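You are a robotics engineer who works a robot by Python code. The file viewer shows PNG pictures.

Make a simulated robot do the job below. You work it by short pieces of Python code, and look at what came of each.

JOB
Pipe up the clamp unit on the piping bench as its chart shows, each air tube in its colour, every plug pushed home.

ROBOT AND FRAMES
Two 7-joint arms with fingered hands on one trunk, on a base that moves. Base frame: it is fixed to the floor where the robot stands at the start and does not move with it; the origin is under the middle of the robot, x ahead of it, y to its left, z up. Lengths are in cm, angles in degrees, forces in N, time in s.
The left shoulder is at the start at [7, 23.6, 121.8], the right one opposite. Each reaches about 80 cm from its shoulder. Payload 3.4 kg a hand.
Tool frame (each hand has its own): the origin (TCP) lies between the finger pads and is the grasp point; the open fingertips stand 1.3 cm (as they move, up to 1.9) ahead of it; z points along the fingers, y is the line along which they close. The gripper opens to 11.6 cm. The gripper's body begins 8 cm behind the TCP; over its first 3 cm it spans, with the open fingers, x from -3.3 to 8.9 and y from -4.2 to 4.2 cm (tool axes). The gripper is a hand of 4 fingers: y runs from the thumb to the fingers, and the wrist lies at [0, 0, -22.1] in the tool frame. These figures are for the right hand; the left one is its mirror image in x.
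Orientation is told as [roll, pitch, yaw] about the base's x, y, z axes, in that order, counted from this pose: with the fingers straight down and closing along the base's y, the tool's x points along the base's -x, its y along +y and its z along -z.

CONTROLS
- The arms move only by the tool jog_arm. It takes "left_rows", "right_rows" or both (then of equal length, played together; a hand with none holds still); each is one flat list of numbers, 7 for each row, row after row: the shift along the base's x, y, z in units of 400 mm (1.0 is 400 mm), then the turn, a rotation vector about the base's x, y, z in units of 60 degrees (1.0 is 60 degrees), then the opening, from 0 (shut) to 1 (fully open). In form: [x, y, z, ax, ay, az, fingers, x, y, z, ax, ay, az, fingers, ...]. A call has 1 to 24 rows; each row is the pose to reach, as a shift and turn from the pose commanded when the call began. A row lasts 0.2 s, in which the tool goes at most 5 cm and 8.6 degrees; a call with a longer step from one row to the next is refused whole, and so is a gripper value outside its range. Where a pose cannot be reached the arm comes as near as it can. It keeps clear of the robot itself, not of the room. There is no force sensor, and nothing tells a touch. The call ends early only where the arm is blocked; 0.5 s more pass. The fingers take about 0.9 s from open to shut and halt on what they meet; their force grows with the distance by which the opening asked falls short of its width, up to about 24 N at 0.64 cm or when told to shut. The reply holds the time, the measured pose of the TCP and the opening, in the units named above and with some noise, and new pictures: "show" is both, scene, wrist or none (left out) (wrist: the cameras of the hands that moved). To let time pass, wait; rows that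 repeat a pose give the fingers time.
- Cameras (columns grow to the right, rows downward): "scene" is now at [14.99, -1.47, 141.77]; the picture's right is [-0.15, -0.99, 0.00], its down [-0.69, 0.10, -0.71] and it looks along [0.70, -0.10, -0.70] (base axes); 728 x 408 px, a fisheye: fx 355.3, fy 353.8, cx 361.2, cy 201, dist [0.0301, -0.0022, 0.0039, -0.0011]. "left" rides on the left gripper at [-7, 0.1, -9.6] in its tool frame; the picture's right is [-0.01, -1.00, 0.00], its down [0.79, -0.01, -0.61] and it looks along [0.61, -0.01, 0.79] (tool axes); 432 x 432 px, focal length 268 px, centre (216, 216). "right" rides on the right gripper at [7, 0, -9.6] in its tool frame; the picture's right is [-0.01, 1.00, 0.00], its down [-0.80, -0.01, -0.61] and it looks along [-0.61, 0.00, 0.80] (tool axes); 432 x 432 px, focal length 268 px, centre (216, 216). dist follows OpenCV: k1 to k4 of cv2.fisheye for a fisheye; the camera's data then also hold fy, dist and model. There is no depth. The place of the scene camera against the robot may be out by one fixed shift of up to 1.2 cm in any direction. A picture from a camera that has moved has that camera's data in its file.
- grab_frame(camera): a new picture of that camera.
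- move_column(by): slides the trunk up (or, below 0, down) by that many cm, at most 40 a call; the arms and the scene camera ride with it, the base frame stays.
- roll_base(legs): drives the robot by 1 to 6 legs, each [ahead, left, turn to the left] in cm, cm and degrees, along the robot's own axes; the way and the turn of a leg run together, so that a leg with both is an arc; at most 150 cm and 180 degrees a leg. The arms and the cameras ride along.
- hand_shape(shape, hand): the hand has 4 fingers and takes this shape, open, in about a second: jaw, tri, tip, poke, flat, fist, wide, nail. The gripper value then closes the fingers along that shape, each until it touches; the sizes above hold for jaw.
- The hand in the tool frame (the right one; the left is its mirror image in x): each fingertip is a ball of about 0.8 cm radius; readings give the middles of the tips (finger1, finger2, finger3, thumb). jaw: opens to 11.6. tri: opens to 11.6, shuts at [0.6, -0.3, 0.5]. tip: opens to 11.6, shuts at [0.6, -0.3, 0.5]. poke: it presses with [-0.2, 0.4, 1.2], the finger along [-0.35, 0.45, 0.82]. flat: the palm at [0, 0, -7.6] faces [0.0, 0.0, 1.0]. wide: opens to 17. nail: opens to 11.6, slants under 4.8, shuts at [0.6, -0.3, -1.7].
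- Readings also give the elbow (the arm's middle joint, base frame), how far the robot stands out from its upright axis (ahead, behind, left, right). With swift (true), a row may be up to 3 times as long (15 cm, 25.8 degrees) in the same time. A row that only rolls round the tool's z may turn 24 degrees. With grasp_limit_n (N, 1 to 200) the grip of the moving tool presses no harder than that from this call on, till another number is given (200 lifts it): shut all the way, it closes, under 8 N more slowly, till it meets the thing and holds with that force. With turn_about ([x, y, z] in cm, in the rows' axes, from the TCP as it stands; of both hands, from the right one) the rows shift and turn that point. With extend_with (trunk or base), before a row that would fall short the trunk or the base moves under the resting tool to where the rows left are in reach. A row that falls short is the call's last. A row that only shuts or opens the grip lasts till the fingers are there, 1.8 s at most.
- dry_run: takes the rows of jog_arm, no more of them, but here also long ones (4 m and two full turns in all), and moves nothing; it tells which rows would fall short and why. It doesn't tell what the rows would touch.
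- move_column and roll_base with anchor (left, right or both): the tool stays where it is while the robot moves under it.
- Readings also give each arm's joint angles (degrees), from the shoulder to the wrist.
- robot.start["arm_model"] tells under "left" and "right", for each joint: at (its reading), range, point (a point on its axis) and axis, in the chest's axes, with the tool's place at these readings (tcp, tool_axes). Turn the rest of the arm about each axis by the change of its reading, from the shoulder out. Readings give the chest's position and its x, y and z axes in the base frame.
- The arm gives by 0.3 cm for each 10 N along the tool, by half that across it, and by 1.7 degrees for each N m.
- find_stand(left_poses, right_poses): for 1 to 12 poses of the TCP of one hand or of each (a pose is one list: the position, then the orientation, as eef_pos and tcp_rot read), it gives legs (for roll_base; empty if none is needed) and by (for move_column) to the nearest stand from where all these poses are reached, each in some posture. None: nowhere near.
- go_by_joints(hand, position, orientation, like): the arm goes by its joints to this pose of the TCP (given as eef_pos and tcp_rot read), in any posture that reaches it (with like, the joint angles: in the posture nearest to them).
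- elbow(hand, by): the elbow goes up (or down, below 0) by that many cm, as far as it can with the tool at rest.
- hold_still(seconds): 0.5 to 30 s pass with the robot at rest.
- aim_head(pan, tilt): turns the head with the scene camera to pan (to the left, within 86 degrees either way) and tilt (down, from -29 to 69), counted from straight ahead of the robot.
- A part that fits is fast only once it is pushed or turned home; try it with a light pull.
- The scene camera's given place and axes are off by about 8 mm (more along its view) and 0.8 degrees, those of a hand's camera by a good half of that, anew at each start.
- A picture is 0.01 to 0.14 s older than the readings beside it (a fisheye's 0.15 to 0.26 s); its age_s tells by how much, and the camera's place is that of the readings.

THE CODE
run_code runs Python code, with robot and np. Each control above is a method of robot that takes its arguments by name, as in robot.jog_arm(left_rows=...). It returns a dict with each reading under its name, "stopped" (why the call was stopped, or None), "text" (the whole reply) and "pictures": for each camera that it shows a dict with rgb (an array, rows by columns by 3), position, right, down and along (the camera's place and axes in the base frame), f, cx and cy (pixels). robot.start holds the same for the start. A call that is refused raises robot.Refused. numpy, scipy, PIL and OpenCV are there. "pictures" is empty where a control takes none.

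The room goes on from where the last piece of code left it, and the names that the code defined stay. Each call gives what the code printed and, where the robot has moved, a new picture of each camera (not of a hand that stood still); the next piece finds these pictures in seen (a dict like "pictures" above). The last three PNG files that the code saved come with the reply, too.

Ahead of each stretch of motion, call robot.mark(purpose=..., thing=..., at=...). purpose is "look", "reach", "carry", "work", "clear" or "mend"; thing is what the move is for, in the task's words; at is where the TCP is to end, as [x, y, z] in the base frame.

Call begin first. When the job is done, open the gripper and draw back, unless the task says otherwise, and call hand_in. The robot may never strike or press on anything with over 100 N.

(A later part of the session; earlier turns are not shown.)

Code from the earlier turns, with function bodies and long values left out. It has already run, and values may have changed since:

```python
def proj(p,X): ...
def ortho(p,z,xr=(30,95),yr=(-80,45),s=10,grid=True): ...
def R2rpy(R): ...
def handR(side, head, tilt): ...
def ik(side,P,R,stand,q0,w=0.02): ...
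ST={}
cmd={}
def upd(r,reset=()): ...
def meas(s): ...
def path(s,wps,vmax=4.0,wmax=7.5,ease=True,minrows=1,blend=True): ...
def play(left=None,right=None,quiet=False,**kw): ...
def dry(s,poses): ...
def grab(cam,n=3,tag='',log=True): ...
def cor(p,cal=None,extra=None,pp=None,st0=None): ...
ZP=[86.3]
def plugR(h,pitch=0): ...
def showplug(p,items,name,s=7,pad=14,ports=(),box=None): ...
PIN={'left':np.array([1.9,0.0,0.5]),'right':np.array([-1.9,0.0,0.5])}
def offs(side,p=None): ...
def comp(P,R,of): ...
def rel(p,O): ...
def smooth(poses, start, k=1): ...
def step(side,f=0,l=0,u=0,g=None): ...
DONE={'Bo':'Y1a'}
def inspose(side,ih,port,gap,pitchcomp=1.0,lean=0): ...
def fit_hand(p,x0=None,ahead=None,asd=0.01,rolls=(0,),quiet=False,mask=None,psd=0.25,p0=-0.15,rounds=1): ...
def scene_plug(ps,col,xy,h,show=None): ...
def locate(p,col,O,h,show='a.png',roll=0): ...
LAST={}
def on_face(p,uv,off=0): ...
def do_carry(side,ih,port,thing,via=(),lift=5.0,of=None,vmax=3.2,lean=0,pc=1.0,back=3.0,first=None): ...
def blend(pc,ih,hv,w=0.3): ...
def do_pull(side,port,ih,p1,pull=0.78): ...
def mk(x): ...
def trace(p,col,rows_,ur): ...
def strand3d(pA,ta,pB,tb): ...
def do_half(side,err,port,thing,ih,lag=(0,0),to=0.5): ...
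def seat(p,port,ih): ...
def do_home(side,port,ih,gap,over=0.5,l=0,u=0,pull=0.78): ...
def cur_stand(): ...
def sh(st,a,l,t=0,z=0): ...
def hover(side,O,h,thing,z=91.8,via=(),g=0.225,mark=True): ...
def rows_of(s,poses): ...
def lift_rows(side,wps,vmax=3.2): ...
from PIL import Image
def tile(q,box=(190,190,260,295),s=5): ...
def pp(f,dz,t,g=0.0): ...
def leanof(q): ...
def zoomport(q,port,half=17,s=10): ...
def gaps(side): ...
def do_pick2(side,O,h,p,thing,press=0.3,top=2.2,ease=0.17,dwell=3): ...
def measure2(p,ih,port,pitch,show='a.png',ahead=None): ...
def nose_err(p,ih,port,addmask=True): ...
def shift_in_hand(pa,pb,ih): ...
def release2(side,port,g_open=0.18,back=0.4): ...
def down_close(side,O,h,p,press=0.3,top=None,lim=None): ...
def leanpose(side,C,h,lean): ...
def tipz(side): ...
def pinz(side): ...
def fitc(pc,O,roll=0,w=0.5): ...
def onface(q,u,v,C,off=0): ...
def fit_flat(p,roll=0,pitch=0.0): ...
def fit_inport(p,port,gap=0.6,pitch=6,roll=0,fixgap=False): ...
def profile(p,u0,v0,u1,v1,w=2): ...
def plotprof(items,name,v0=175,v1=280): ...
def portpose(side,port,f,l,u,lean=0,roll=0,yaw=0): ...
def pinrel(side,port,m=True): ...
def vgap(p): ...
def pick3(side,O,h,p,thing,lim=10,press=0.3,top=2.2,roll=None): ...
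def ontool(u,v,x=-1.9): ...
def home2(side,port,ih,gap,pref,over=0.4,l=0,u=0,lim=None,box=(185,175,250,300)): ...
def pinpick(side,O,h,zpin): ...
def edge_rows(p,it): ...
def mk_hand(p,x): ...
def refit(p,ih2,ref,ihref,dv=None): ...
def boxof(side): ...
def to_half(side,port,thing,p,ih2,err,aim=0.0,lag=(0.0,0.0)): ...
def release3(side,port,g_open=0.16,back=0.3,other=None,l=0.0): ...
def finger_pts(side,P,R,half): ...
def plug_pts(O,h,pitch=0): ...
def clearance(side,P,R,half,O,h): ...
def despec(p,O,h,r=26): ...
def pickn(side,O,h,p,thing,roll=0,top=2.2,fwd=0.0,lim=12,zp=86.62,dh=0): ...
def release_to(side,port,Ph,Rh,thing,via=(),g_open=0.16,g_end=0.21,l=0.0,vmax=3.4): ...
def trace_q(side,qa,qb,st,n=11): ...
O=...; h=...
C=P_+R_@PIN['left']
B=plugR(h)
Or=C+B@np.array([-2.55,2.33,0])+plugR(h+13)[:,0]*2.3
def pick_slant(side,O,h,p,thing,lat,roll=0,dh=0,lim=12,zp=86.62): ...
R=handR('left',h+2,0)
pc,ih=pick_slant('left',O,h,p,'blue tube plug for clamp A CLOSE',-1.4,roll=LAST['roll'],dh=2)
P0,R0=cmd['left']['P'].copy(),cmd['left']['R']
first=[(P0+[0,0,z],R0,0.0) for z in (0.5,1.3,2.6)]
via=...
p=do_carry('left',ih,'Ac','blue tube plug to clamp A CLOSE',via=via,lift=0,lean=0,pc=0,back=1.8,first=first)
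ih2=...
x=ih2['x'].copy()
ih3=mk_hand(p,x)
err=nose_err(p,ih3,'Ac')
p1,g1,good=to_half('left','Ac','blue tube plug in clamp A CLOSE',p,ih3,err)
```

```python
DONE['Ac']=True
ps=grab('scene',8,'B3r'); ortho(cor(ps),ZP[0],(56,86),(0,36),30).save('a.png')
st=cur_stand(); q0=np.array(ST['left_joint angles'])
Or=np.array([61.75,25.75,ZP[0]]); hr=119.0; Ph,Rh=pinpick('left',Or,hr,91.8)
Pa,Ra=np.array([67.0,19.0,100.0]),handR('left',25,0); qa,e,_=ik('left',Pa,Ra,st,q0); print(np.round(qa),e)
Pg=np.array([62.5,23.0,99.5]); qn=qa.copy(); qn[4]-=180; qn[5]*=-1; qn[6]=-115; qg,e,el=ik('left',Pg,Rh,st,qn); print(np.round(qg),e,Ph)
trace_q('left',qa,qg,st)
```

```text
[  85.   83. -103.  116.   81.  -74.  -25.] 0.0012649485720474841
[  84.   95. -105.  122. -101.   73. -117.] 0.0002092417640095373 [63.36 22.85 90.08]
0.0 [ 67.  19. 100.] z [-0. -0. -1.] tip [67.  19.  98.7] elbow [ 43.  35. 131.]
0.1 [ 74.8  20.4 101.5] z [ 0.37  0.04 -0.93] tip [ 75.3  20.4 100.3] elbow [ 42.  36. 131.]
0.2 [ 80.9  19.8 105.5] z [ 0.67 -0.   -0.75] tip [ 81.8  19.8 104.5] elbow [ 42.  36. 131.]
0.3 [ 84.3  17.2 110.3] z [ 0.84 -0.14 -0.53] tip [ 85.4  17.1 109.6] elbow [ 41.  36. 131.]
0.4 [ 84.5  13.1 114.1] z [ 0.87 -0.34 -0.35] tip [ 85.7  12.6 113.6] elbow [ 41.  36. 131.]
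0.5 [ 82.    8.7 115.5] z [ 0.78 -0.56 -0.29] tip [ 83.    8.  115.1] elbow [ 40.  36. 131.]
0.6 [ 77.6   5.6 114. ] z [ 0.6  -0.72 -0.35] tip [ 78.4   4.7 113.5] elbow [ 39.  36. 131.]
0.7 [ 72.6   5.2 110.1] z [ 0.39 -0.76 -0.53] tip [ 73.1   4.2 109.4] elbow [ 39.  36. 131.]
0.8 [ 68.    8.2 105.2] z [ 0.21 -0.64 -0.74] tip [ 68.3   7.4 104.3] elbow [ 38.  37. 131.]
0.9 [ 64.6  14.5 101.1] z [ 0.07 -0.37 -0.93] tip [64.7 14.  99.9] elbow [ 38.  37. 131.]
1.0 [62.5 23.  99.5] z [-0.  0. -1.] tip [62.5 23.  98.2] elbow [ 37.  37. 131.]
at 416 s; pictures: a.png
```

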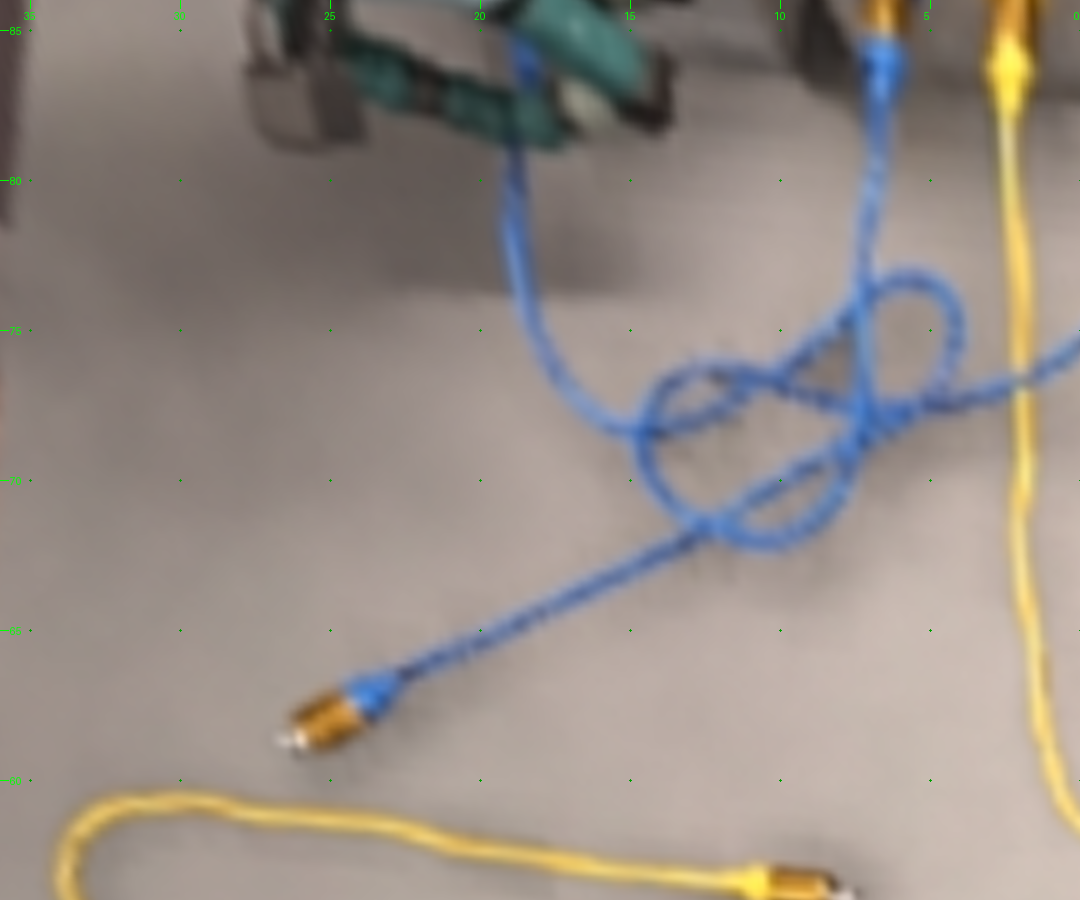

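```python
side='left'; g=0.17; Pa=np.array([65.0,20.0,100.0])
rows=[step(side,0.3,0,0,g),step(side,0.2,0,0.8,g),step(side,-0.4,0,2.2,g),step(side,-1.8,0.1,4.0,g)]
sv=dict(cmd[side]); cmd[side]=dict(P=rows[-1][0],R=rows[-1][1],g=g)
rest=smooth(path(side,[(np.array([74.0,17.8,97.3]),handR('left',6,0),0.21),(Pa,Ra,0.21)],vmax=4.0,wmax=8.2),rows[-1][0]); cmd[side]=sv
d=dry(side,rows+rest); print(len(rest),d)
if d.startswith('every row'):
    robot.mark(purpose="clear", thing="plug in clamp A CLOSE", at=[float(x) for x in Pa]); play(left=rows+rest)
    robot.mark(purpose="reach", thing="blue tube plug for valve V2 CLOSE", at=[float(x) for x in Ph])
    r=robot.go_by_joints(hand='left',position=[float(x) for x in Pg],orientation=[float(x) for x in R2rpy(Rh)],like=[float(x) for x in qg]); upd(r); print(r['stopped'],meas('left')[0],ST['left_tcp_rot'],ST['left_joint angles'],ST['chest position'])
    cmd['left']=dict(P=Pg.copy(),R=Rh,g=cmd['left']['g'])
    if r['stopped'] is None and np.linalg.norm(meas('left')[0]-Pg)<1.0:
        play(left=smooth(path('left',[(Ph,Rh,0.21)],vmax=3.4),Pg)); p=grab('left',4,'B3r hover'); O,h=locate(despec(p,Or,hr,r=34),'blue',Or,hr)
```

```text
6 every row is in reach
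left fingertips at the last pose, as now bent (base frame): [[63.5, 18.7, 101.8], [67.2, 19.7, 101.8], [66.2, 22.0, 101.9], [63.0, 19.7, 101.7]]
left t=418.8 P=[ 65.21  19.87 100.01] dP=[ 0.21 -0.13  0.01] dR=[ 0.09  0.04 -0.2 ] open=2.39 q=[89.9, 87.6, -108.4, 120.5, 80.2, -74.2, -25.8]
None [62.54 23.05 99.56] [-0.2, -0.2, -61.1] [77.1, 95.7, -97.5, 122.6, -99.9, 72.2, -117.5] [25.5, -13.54, 131.74]
left t=423.9 P=[63.18 22.83 90.18] dP=[-0.18 -0.02  0.1 ] dR=[-0.18  0.13 -0.1 ] open=2.38 q=[67.6, 85.2, -103.5, 111.8, -106.7, 57.9, -114.4]
plug [61.54 25.81 86.69] heading 121.3 pitch 2.0 roll -2 err 0.327 rel [ 1.55  0.08 -5.34] [np.float64(2.0), np.float64(-17.8)]
at 424 s; pictures: scene, left, a.png
```

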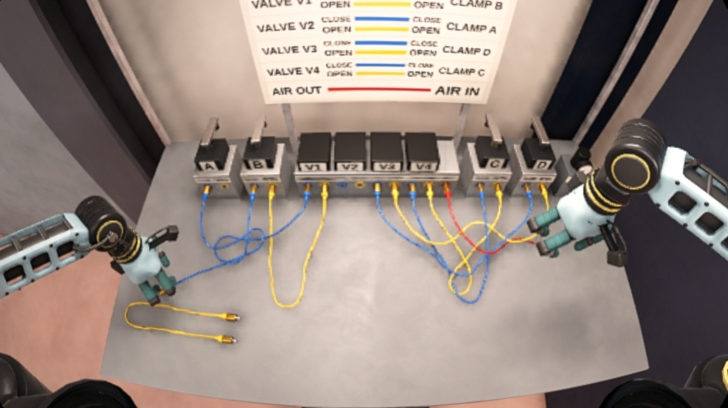

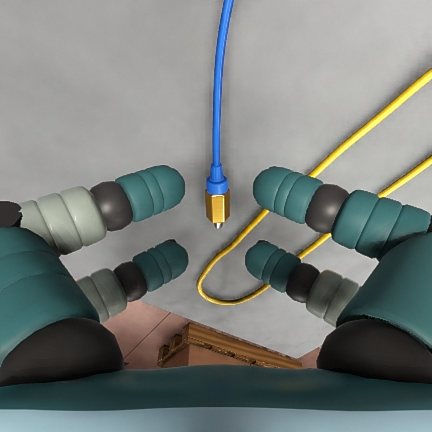

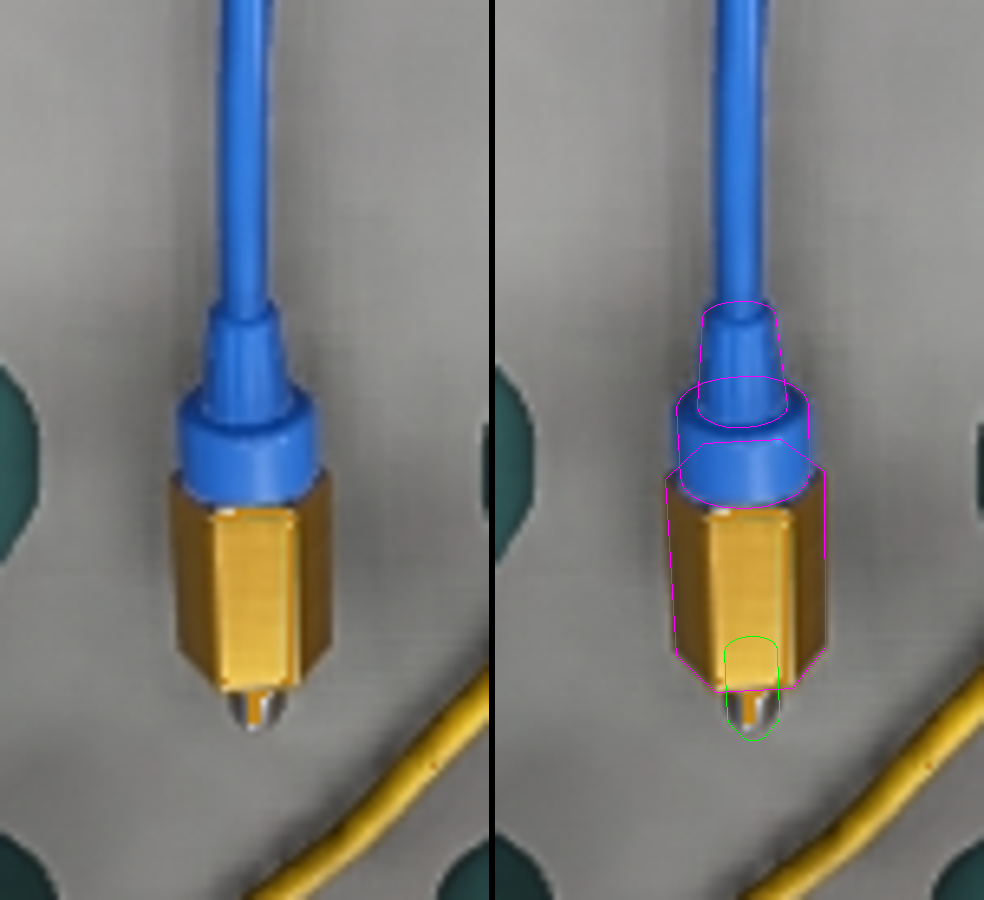

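```python
pc,ih=pickn('left',O,h,p,'blue tube plug for valve V2 CLOSE',roll=LAST['roll'],top=2.2)
```

```text
left t=426.2 P=[63.33 22.93 85.07] dP=[-0.   -0.05  0.29] dR=[ 0.14 -0.16  0.14] open=0.61 q=[68.3, 78.2, -112.4, 103.7, -108.6, 49.4, -110.0]
5N: pin z 86.79 [ 2.79  1.89 -0.03]
left t=427.1 P=[63.3  22.92 84.98] dP=[-0.03 -0.06  0.3 ] dR=[ 0.   -0.12  0.14] open=0.26 q=[68.2, 78.1, -112.4, 103.5, -108.5, 49.1, -110.1]
pin z 86.70 [[-1.88, 0.7, -1.77], [1.94, 1.25, -1.94], [1.84, -1.2, -1.95], [-1.91, -0.56, -1.77]] [2.45 1.26 0.03]
flat: ahead 1.34 left -0.07 up -0.06 yaw -0.1 pitch -0.1 roll 5 err 0.393
hover-based [1.35 0.12 0.01]
in hand: ahead 1.35 left -0.07 up -0.07 yaw -0.1 pitch -0.1 roll 5  err 0.393 nose [ 2.35 -0.07 -0.07]
at 428 s; pictures: scene, left, a.png
```

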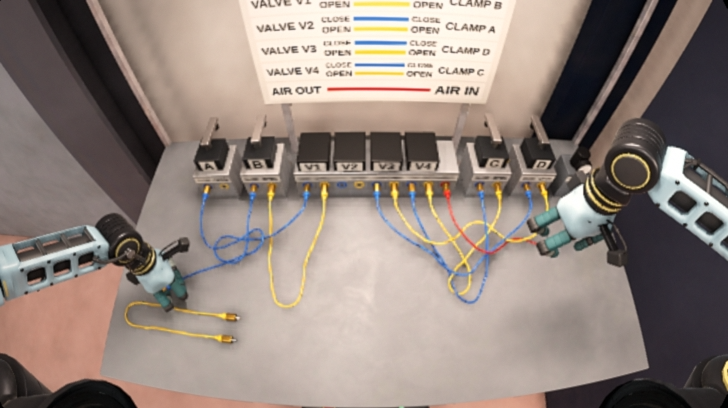

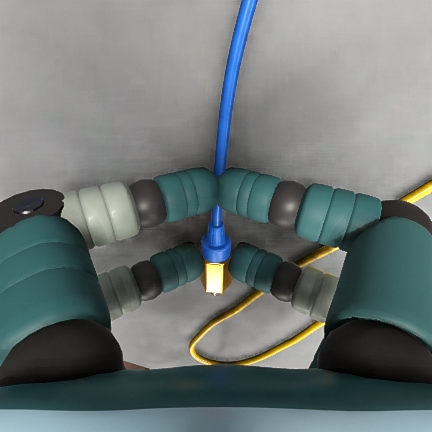

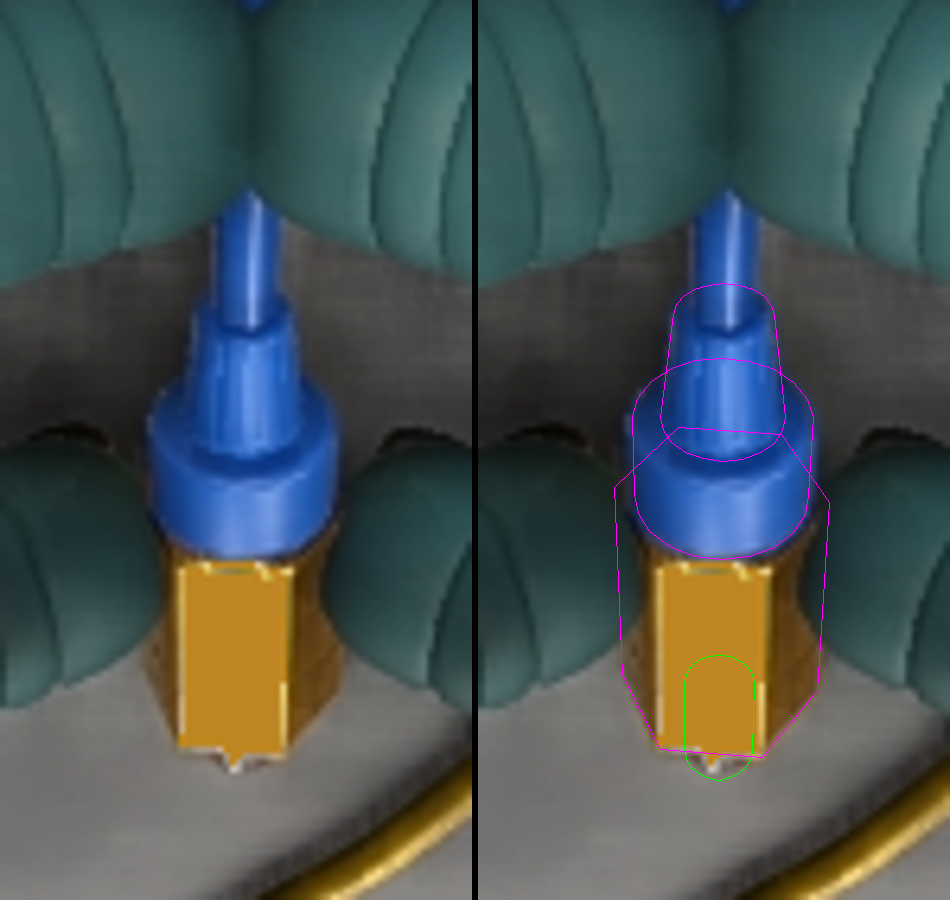

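```python
P0,R0=cmd['left']['P'].copy(),cmd['left']['R']; side='left'
Pend,Rend=inspose('left',ih,'V2c',0,pitchcomp=0)
robot.mark(purpose="carry", thing="blue tube plug to valve V2 CLOSE", at=[float(x) for x in Pend])
first=[(P0+[0,0,z],R0,0.0) for z in (0.5,1.3,2.6)]
sv=dict(cmd[side]); cmd[side]=dict(P=first[-1][0],R=R0,g=0.0)
rest=smooth(path(side,[(np.array([60.0,22.0,90.0]),handR('left',145,0),0.0),(np.array([56.5,14.0,91.0]),handR('left',190,0),0.0),(np.array([56.5,4.0,91.0]),handR('left',235,0),0.0),(np.array([59.5,-4.5,91.0]),handR('left',270,0),0.0)],vmax=3.2,wmax=7.9),first[-1][0]); cmd[side]=sv
rows=first+rest; d=dry(side,rows); print(len(rows),d)
if d.startswith('every row'):
    play(left=rows); pm=grab('left',3,'V2c midway'); print(np.round(gaps('left'),2),shift_in_hand(pc,pm,ih))
    ps=grab('scene',5,'V2c midway'); Image.fromarray(ps['rgb']).crop((150,170,370,320)).resize((1320,900),Image.LANCZOS).save('a.png')
```

```text
23 every row is in reach
left fingertips at the last pose, as now bent (base frame): [[58.8, -2.6, 92.8], [58.2, -6.4, 92.9], [60.7, -6.4, 92.9], [60.1, -2.6, 92.8]]
left t=433.2 P=[59.48 -4.61 90.99] dP=[-0.02 -0.11 -0.01] dR=[0.  0.  0.1] open=0.2 q=[60.0, 44.4, -95.8, 119.9, -122.7, 78.5, 85.3]
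[2.49 1.26 0.05] (array([-0.25,  0.  ]), 0.9)
at 433 s; pictures: scene, left, a.png
```

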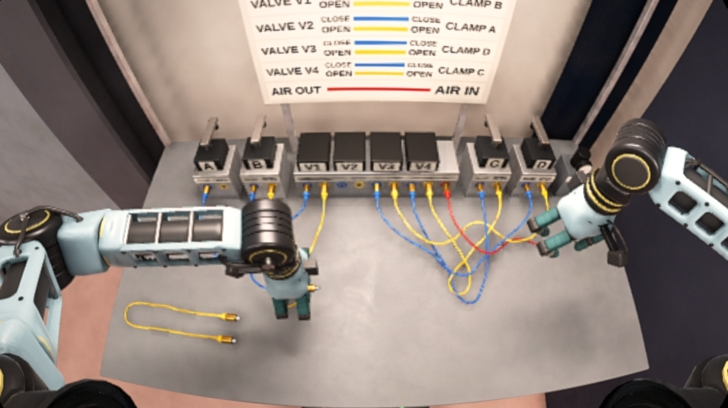

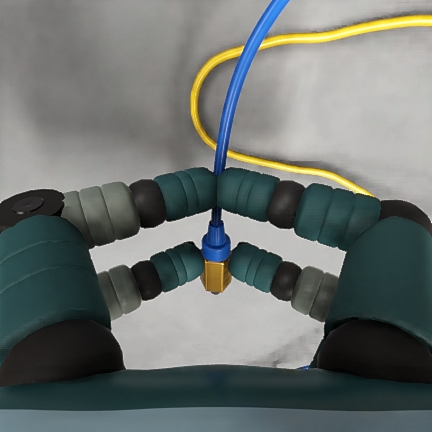

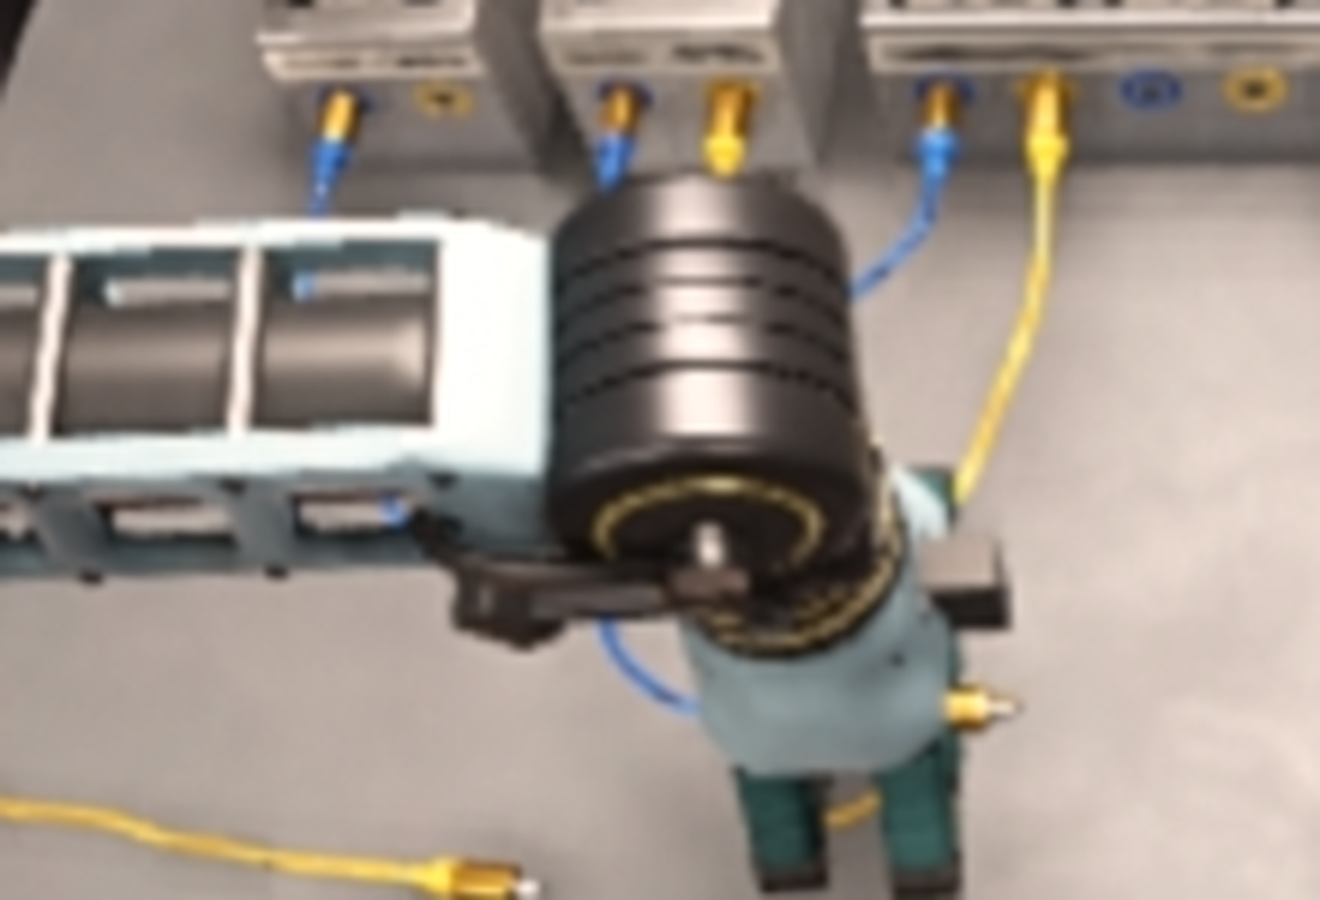

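```python
P0,R0=cmd['left']['P'].copy(),cmd['left']['R']
first=[(P0+[0.7,-1.0,0],handR('left',-86,0),0.0)]
via=[(np.array([64.0,-9.5,91.0]),handR('left',-58,0),0.0),(np.array([70.0,-12.4,90.6]),handR('left',-24,0),0.0)]
p=do_carry('left',ih,'V2c','blue tube plug to valve V2 CLOSE',via=via,lift=0,lean=0,pc=0,back=2.0,first=first)
if p is not None:
    print(np.round(gaps('left'),2), shift_in_hand(pc,p,ih))
    ih2,err=measure2(p,ih,'V2c',0.0)
    Image.fromarray(np.hstack([tile(q,(184,212,254,332),7) for q in (pc,p)])).save('b.png')
```

```text
left t=437.0 P=[ 76.19 -13.23  89.21] dP=[-0.15 -0.04 -0.05] dR=[-0.09  0.11 -0.18] open=0.19 q=[57.9, 13.1, -78.6, 66.1, -120.1, 80.4, 142.5]
tips [[-1.88, 0.7, -1.77], [1.87, 1.29, -1.79], [1.96, -1.2, -1.77], [-1.88, -0.49, -1.85]]
[2.49 1.19 0.05] (array([0.  , 0.25]), 0.87)
in hand: ahead 1.36 left -0.07 up -0.10 yaw -0.1 pitch -0.0 roll 5  err 0.467 nose [ 2.36 -0.08 -0.1 ]
ring off [-0.12 -0.06] fit 0.45 nose rel port (fwd,left,up) [-1.19 -0.04 -0.1 ] plug yaw/pitch vs face [-0.26 -0.1 ]
at 437 s; pictures: scene, left, a.png, b.png
```

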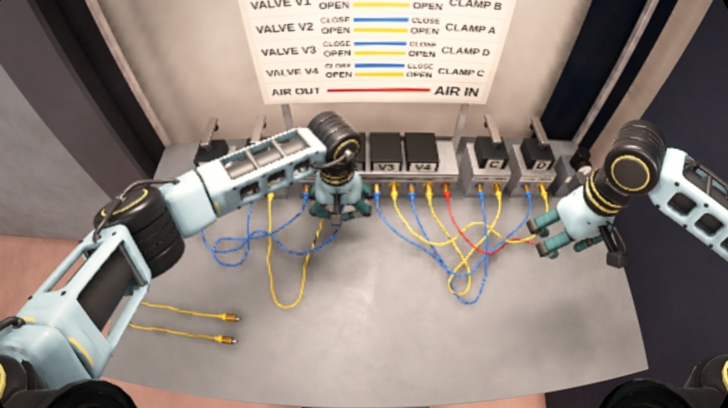

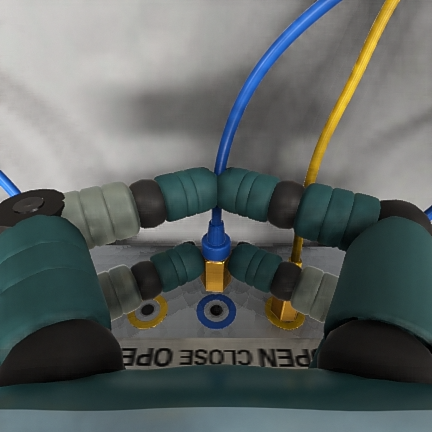

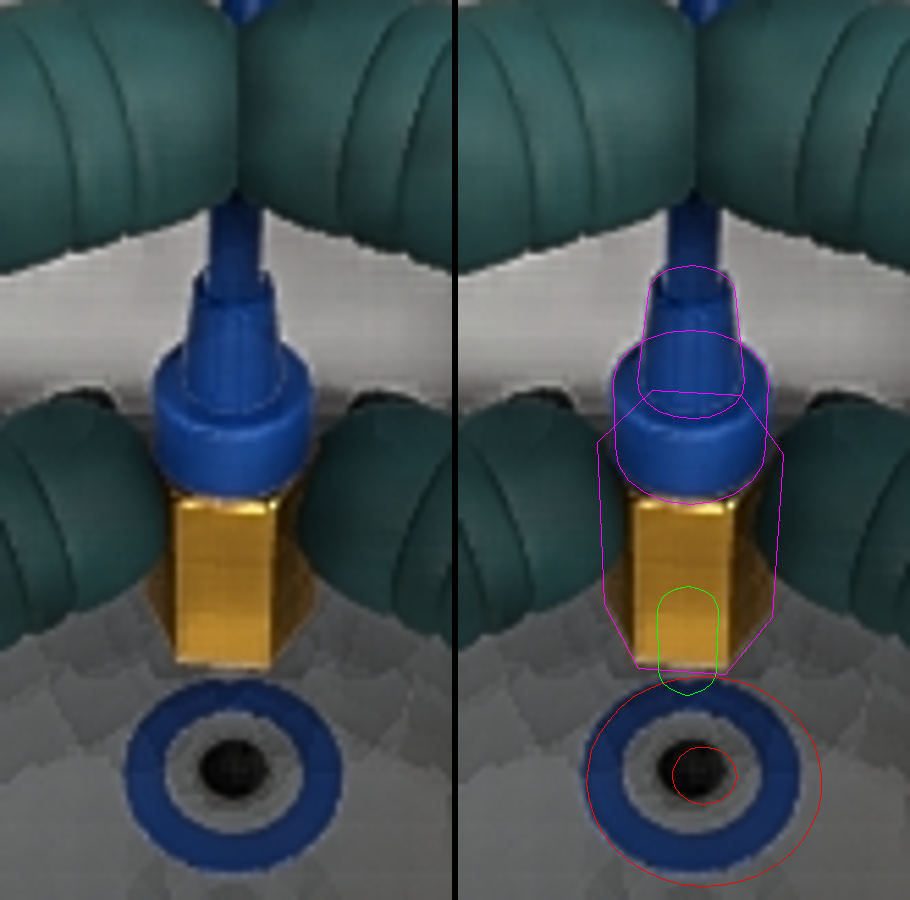

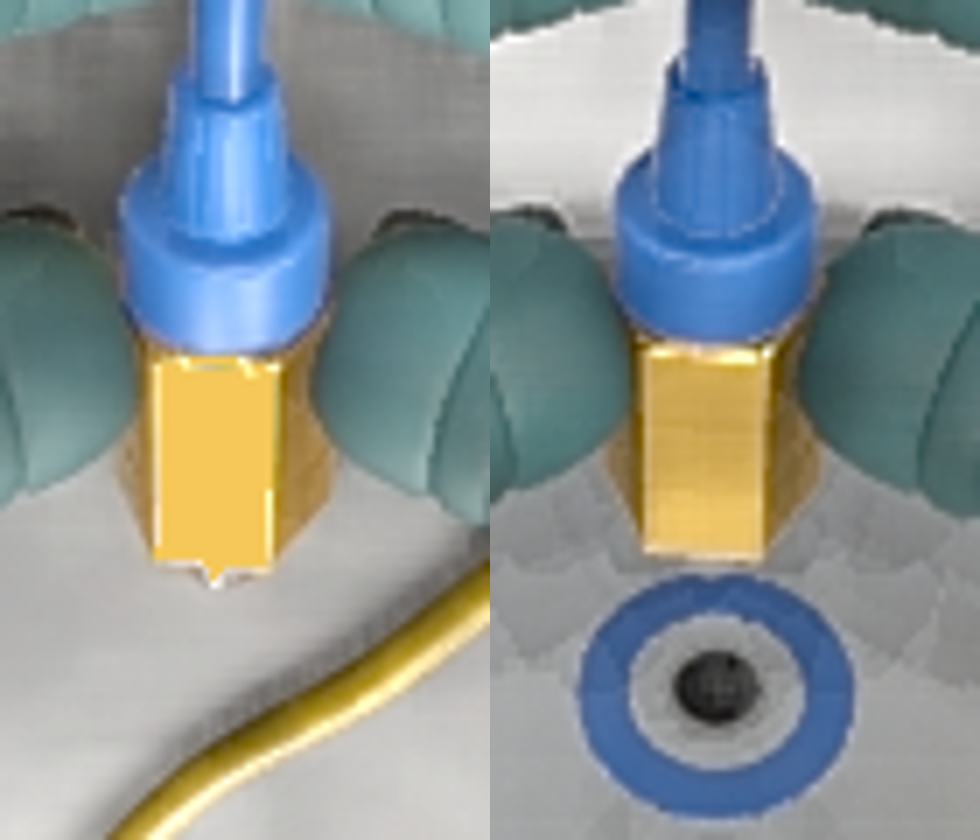

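```python
x=ih2['x'].copy(); x[0]=1.38; x[2]=-0.15; ih3=mk_hand(p,x); err=nose_err(p,ih3,'V2c'); print(err)
p1,g1,good=to_half('left','V2c','blue tube plug in valve V2 CLOSE',p,ih3,err); print(good)
if good: ok=home2('left','V2c',ih3,g1,p1,over=0.45,box=boxof('left')); print(ok)
```

```text
[-1.17 -0.04 -0.15]
left t=438.0 P=[ 77.2  -13.23  89.51] dP=[-0.01 -0.01  0.1 ] dR=[-0.09  0.11 -0.18] open=0.19 q=[58.6, 11.7, -78.2, 63.0, -119.6, 80.2, 140.8]
mouth [-0.41 -0.08  0.16] slip (array([ 0.  , -0.25]), 0.99)
left t=439.1 P=[ 77.97 -13.29  89.38] dP=[-0.33 -0.05  0.08] dR=[ 0.07 -0.31 -0.08] open=0.19 q=[59.3, 9.9, -78.0, 58.8, -119.3, 79.4, 138.7]
half: nose [ 0.52 -0.03  0.09] slip px (array([-0.5, -0.5]), 0.98) gap 0.45 [2.49 1.19 0.05]
True
left t=440.0 P=[ 78.75 -13.42  89.44] dP=[-0.44 -0.1   0.14] dR=[ 0.07 -0.41 -0.28] open=0.19 q=[59.9, 8.3, -77.9, 55.3, -119.0, 78.8, 136.8]
pushed: gap -0.03 pin [-1.24  0.03  0.27] slip (array([ 0., -3.]), 0.99) [2.5  1.19 0.04]
left t=440.8 P=[ 78.65 -13.41  89.5 ] dP=[ 0.31 -0.16  0.2 ] dR=[ 0.07 -0.31 -0.18] open=0.19 q=[59.6, 9.7, -78.0, 58.1, -119.3, 79.3, 138.1]
pulled: gap 0.00 pin [-1.34  0.04  0.33] slip (array([0.  , 1.25]), 0.99) [2.5  1.19 0.04]
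True
at 441 s; pictures: scene, left, b.png, a.png
```

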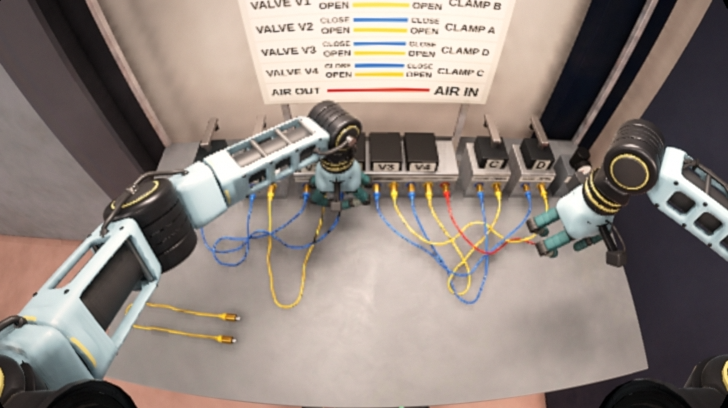

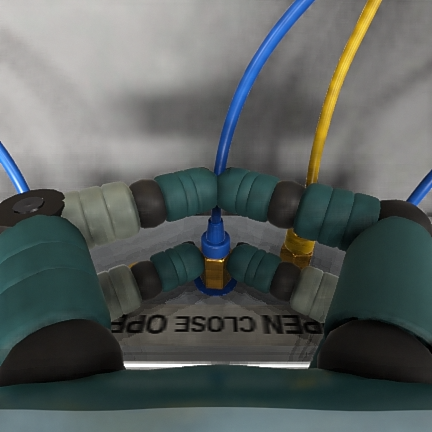

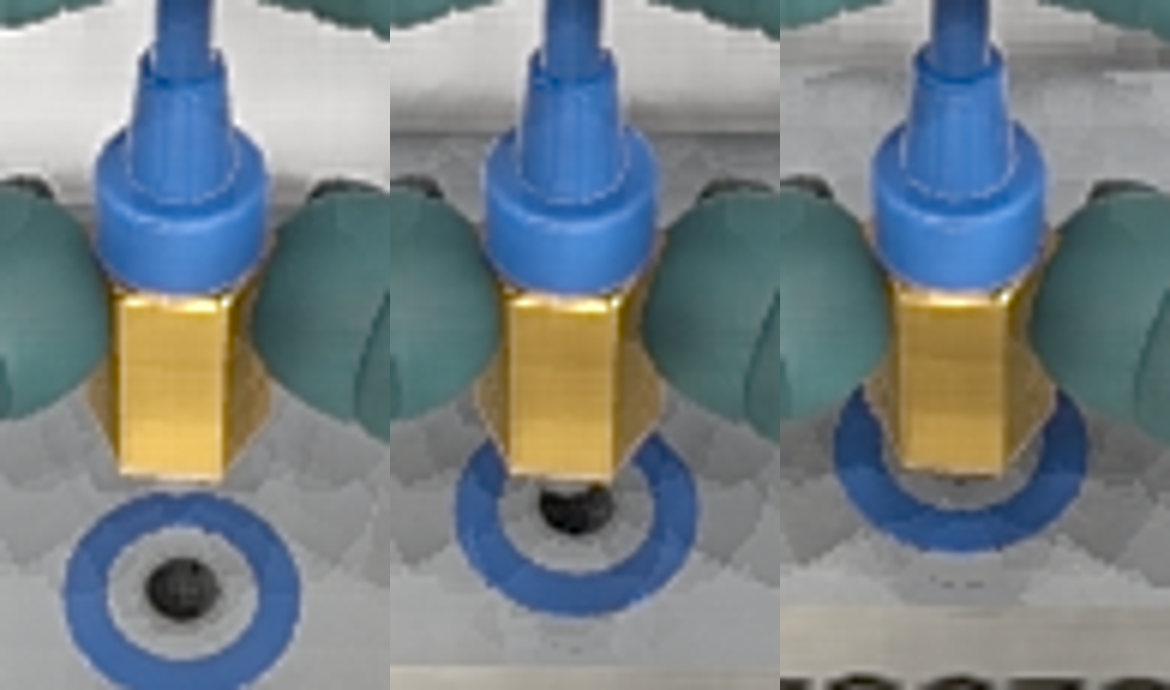

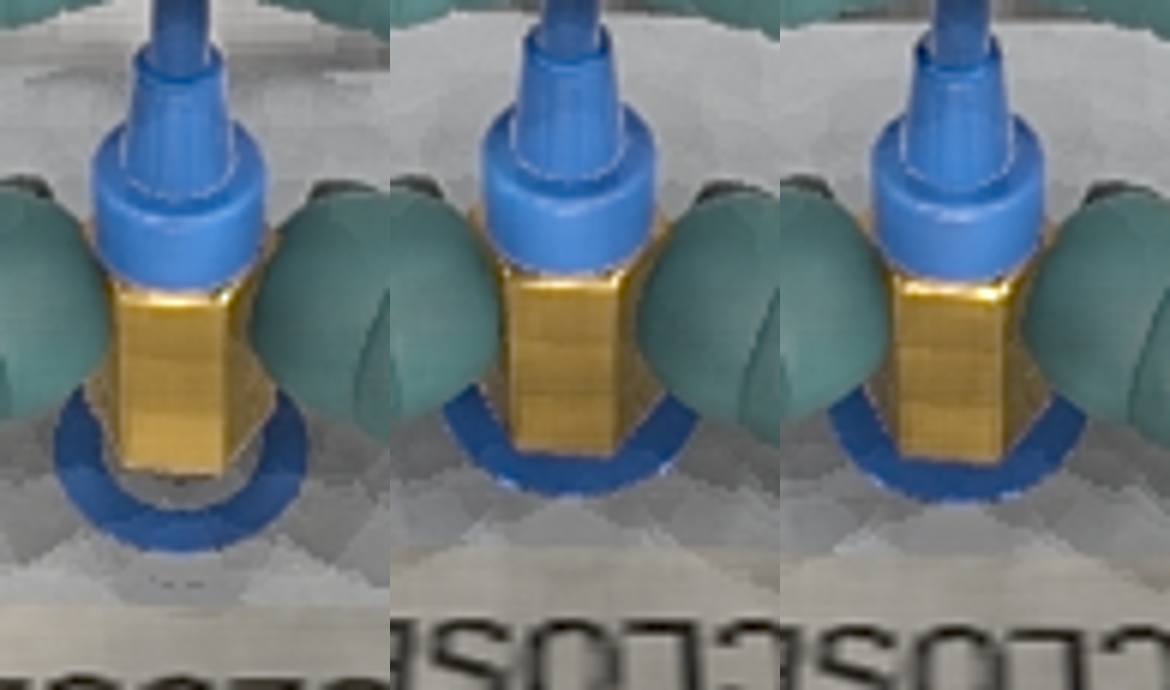

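```python
DONE['V2c']=True
ps=grab('scene',6,'Y2'); O,h=scene_plug(ps,'yellow',np.array([56.3,8.6]),-93,show='b.png'); Oy,hy=scene_plug(ps,'yellow',np.array([51.8,9.1]),-94)
if np.linalg.norm(O[:2]-[56.3,8.6])>0.7 or abs(h+93)>8: O=np.array([56.3,8.6,ZP[0]]); h=-93.0
Ph,Rh=pinpick('left',O,h,91.8); print(Ph)
ok=release_to('left','V2c',Ph,Rh,'yellow tube plug for clamp A OPEN',via=[(np.array([70.0,-7.0,96.0]),handR('left',-32,0),0.185),(Ph+[1.5,-2.0,3.0],handR('left',h+8,0),0.185)],g_open=0.145,g_end=0.185,l=-0.3,vmax=3.8)
if ok:
    p=grab('left',4,'Ya hover'); O,h=locate(p,'yellow',O,h)
```

```text
scene plug [56.26  8.64 86.62] -97.8 0.33
scene plug [51.89  9.22 86.62] -98.0 0.34
[56.71 11.93 90.08]
left t=445.6 P=[56.57 12.04 90.14] dP=[-0.14  0.11  0.06] dR=[-0.18  0.13 -0.01] open=2.04 q=[49.9, 79.5, -92.2, 130.1, -124.9, 64.3, 56.3]
plug [56.25  8.27 86.64] heading -98.0 pitch 0.8 roll 0 err 0.386 rel [ 1.91  0.08 -5.22] [np.float64(0.8), np.float64(0.8)]
at 446 s; pictures: scene, left, b.png, a.png
```

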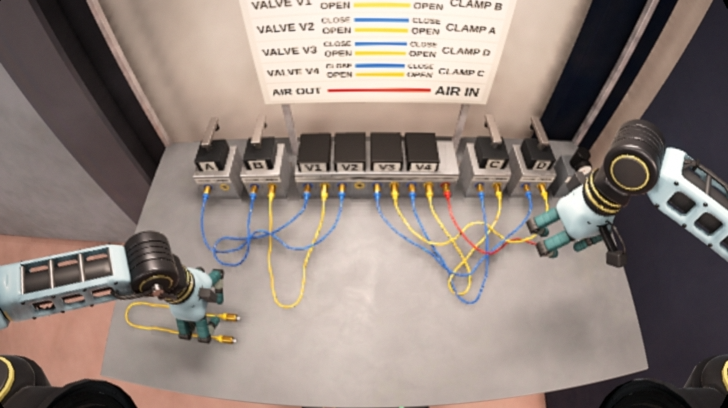

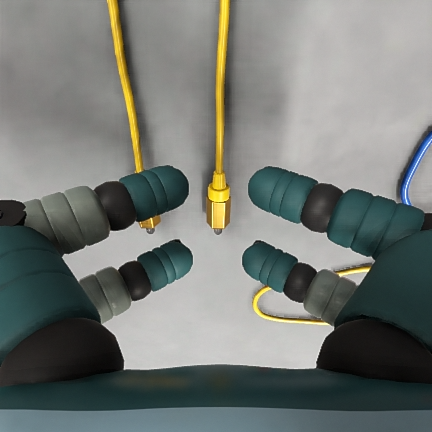

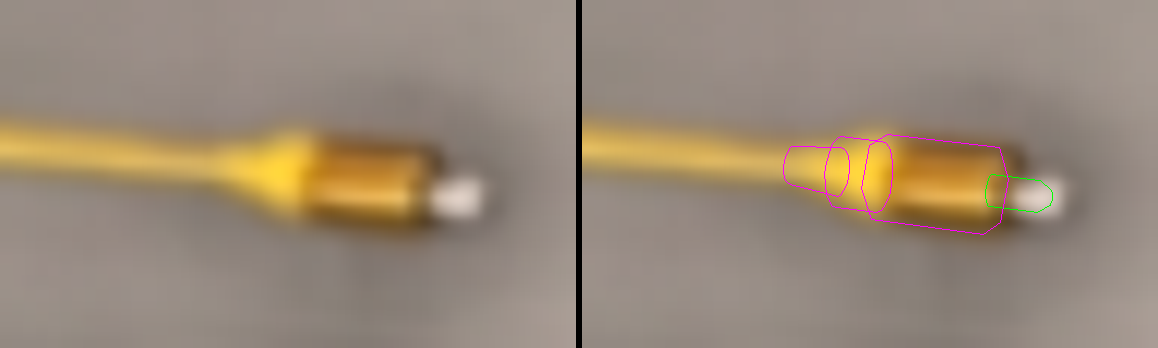

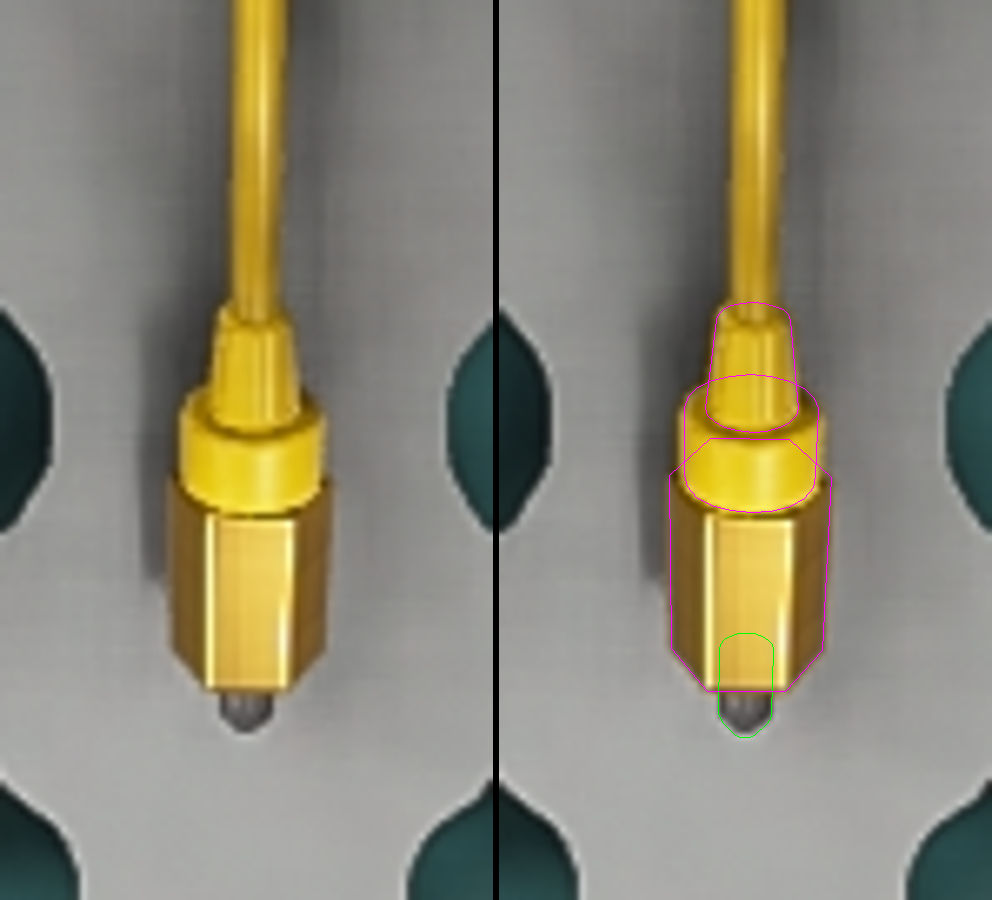

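```python
def despec(p,O,h,r=26):
    q=dict(p); im=p['rgb'].copy(); u,v=np.round(proj(cor(p),O-plugR(h)[:,0]*1.0)).astype(int)
    sub=im[max(v-r,0):v+r,max(u-r,0):u+r]; m=(sub[...,0]>225)&(sub[...,1]>205)&(sub[...,2]>120)&(sub[...,0].astype(int)>=sub[...,2].astype(int)-3)
    sub[m]=(190,135,35); q['rgb']=im; return q
pc,ih=pickn('left',O,h,p,'yellow tube plug for clamp A OPEN',roll=LAST['roll'],top=2.2)
```

```text
left t=447.9 P=[56.76 11.45 85.08] dP=[0.01 0.02 0.21] dR=[-0.23  0.15 -0.11] open=0.43 q=[45.5, 72.4, -94.1, 121.4, -129.8, 59.7, 57.5]
5N: pin z 86.80 [ 2.95  1.55 -0.07]
left t=448.6 P=[56.67 11.46 85.02] dP=[-0.08  0.03  0.25] dR=[ 0.06  0.01 -0.11] open=0.26 q=[45.4, 72.0, -94.1, 121.1, -130.0, 59.9, 57.7]
pin z 86.73 [[-1.91, 0.68, -1.94], [1.91, 1.29, -1.88], [1.93, -1.29, -1.91], [-1.86, -0.53, -1.81]] [2.58 1.21 0.  ]
flat: ahead 1.22 left -0.02 up 0.02 yaw 0.8 pitch 0.2 roll -7 err 0.474
hover-based [ 1.28 -0.21  0.05]
in hand: ahead 1.25 left -0.02 up -0.03 yaw 0.8 pitch 0.1 roll -7  err 0.469 nose [ 2.25  0.01 -0.03]
at 449 s; pictures: scene, left, a.png
```

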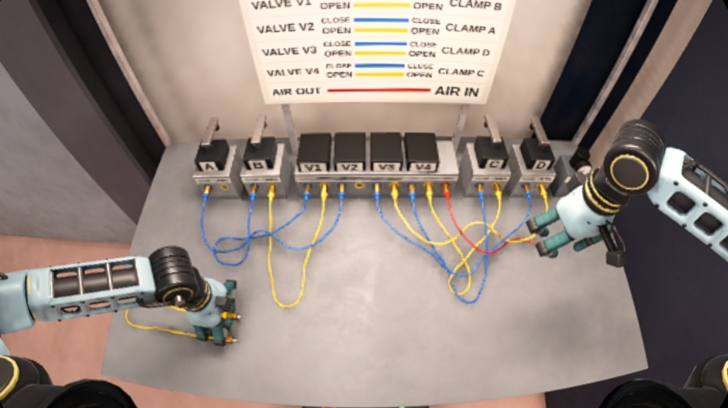

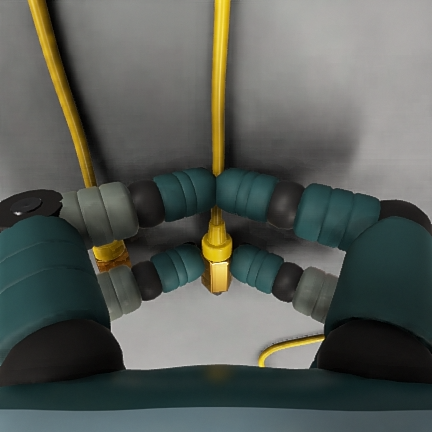

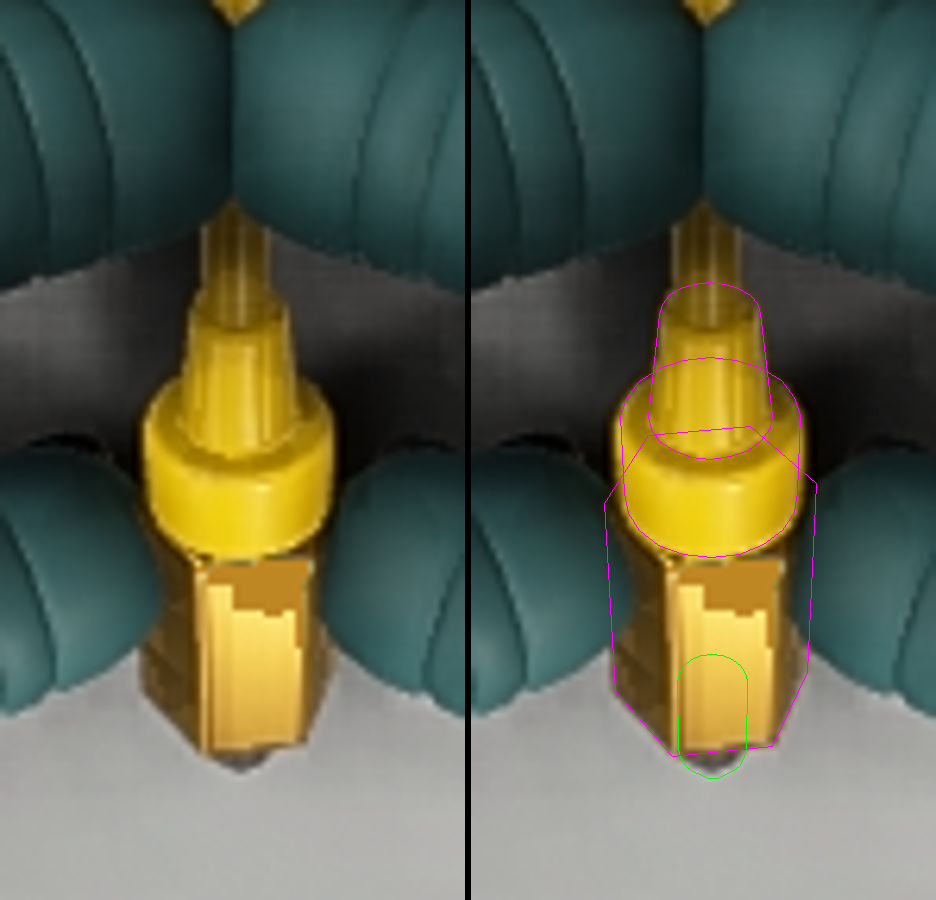

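```python
x=ih['x'].copy(); x[0]=1.36; x[2]=-0.15; ih=mk_hand(pc,x)
P0,R0=cmd['left']['P'].copy(),cmd['left']['R']
first=[(P0+[0,0,z],R0,0.0) for z in (0.5,1.3,2.6)]
via=[(np.array([58.5,12.0,91.5]),handR('left',-84,0),0.0),(np.array([65.0,13.2,95.0]),handR('left',-48,0),0.0),(np.array([72.5,12.9,93.3]),handR('left',-14,0),0.0)]
p=do_carry('left',ih,'Ao','yellow tube plug to clamp A OPEN',via=via,lift=0,lean=0,pc=0,back=1.8,first=first)
if p is not None:
    print(np.round(gaps('left'),2), shift_in_hand(pc,p,ih))
    ih2,err=measure2(p,ih,'Ao',0.0)
    Image.fromarray(np.hstack([tile(q,(184,212,254,332),7) for q in (pc,p)])).save('b.png')
```

```text
left t=454.3 P=[78.58 12.43 89.32] dP=[ 0.04 -0.03 -0.01] dR=[ 0.    0.   -0.09] open=0.16 q=[58.5, 49.4, -80.2, 78.1, -107.3, 71.9, 119.2]
tips [[-1.86, 0.69, -1.82], [1.9, 1.32, -1.8], [1.94, -1.26, -1.83], [-1.86, -0.53, -1.81]]
[2.58 1.22 0.03] (array([0.5 , 0.25]), 0.86)
in hand: ahead 1.37 left -0.01 up -0.21 yaw 0.6 pitch -0.0 roll -8  err 0.439 nose [ 2.37  0.02 -0.21]
ring off [ 0.  -0.1] fit 0.36 nose rel port (fwd,left,up) [-1.07 -0.03 -0.13] plug yaw/pitch vs face [-0.18 -0.06]
at 455 s; pictures: scene, left, a.png, b.png
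```

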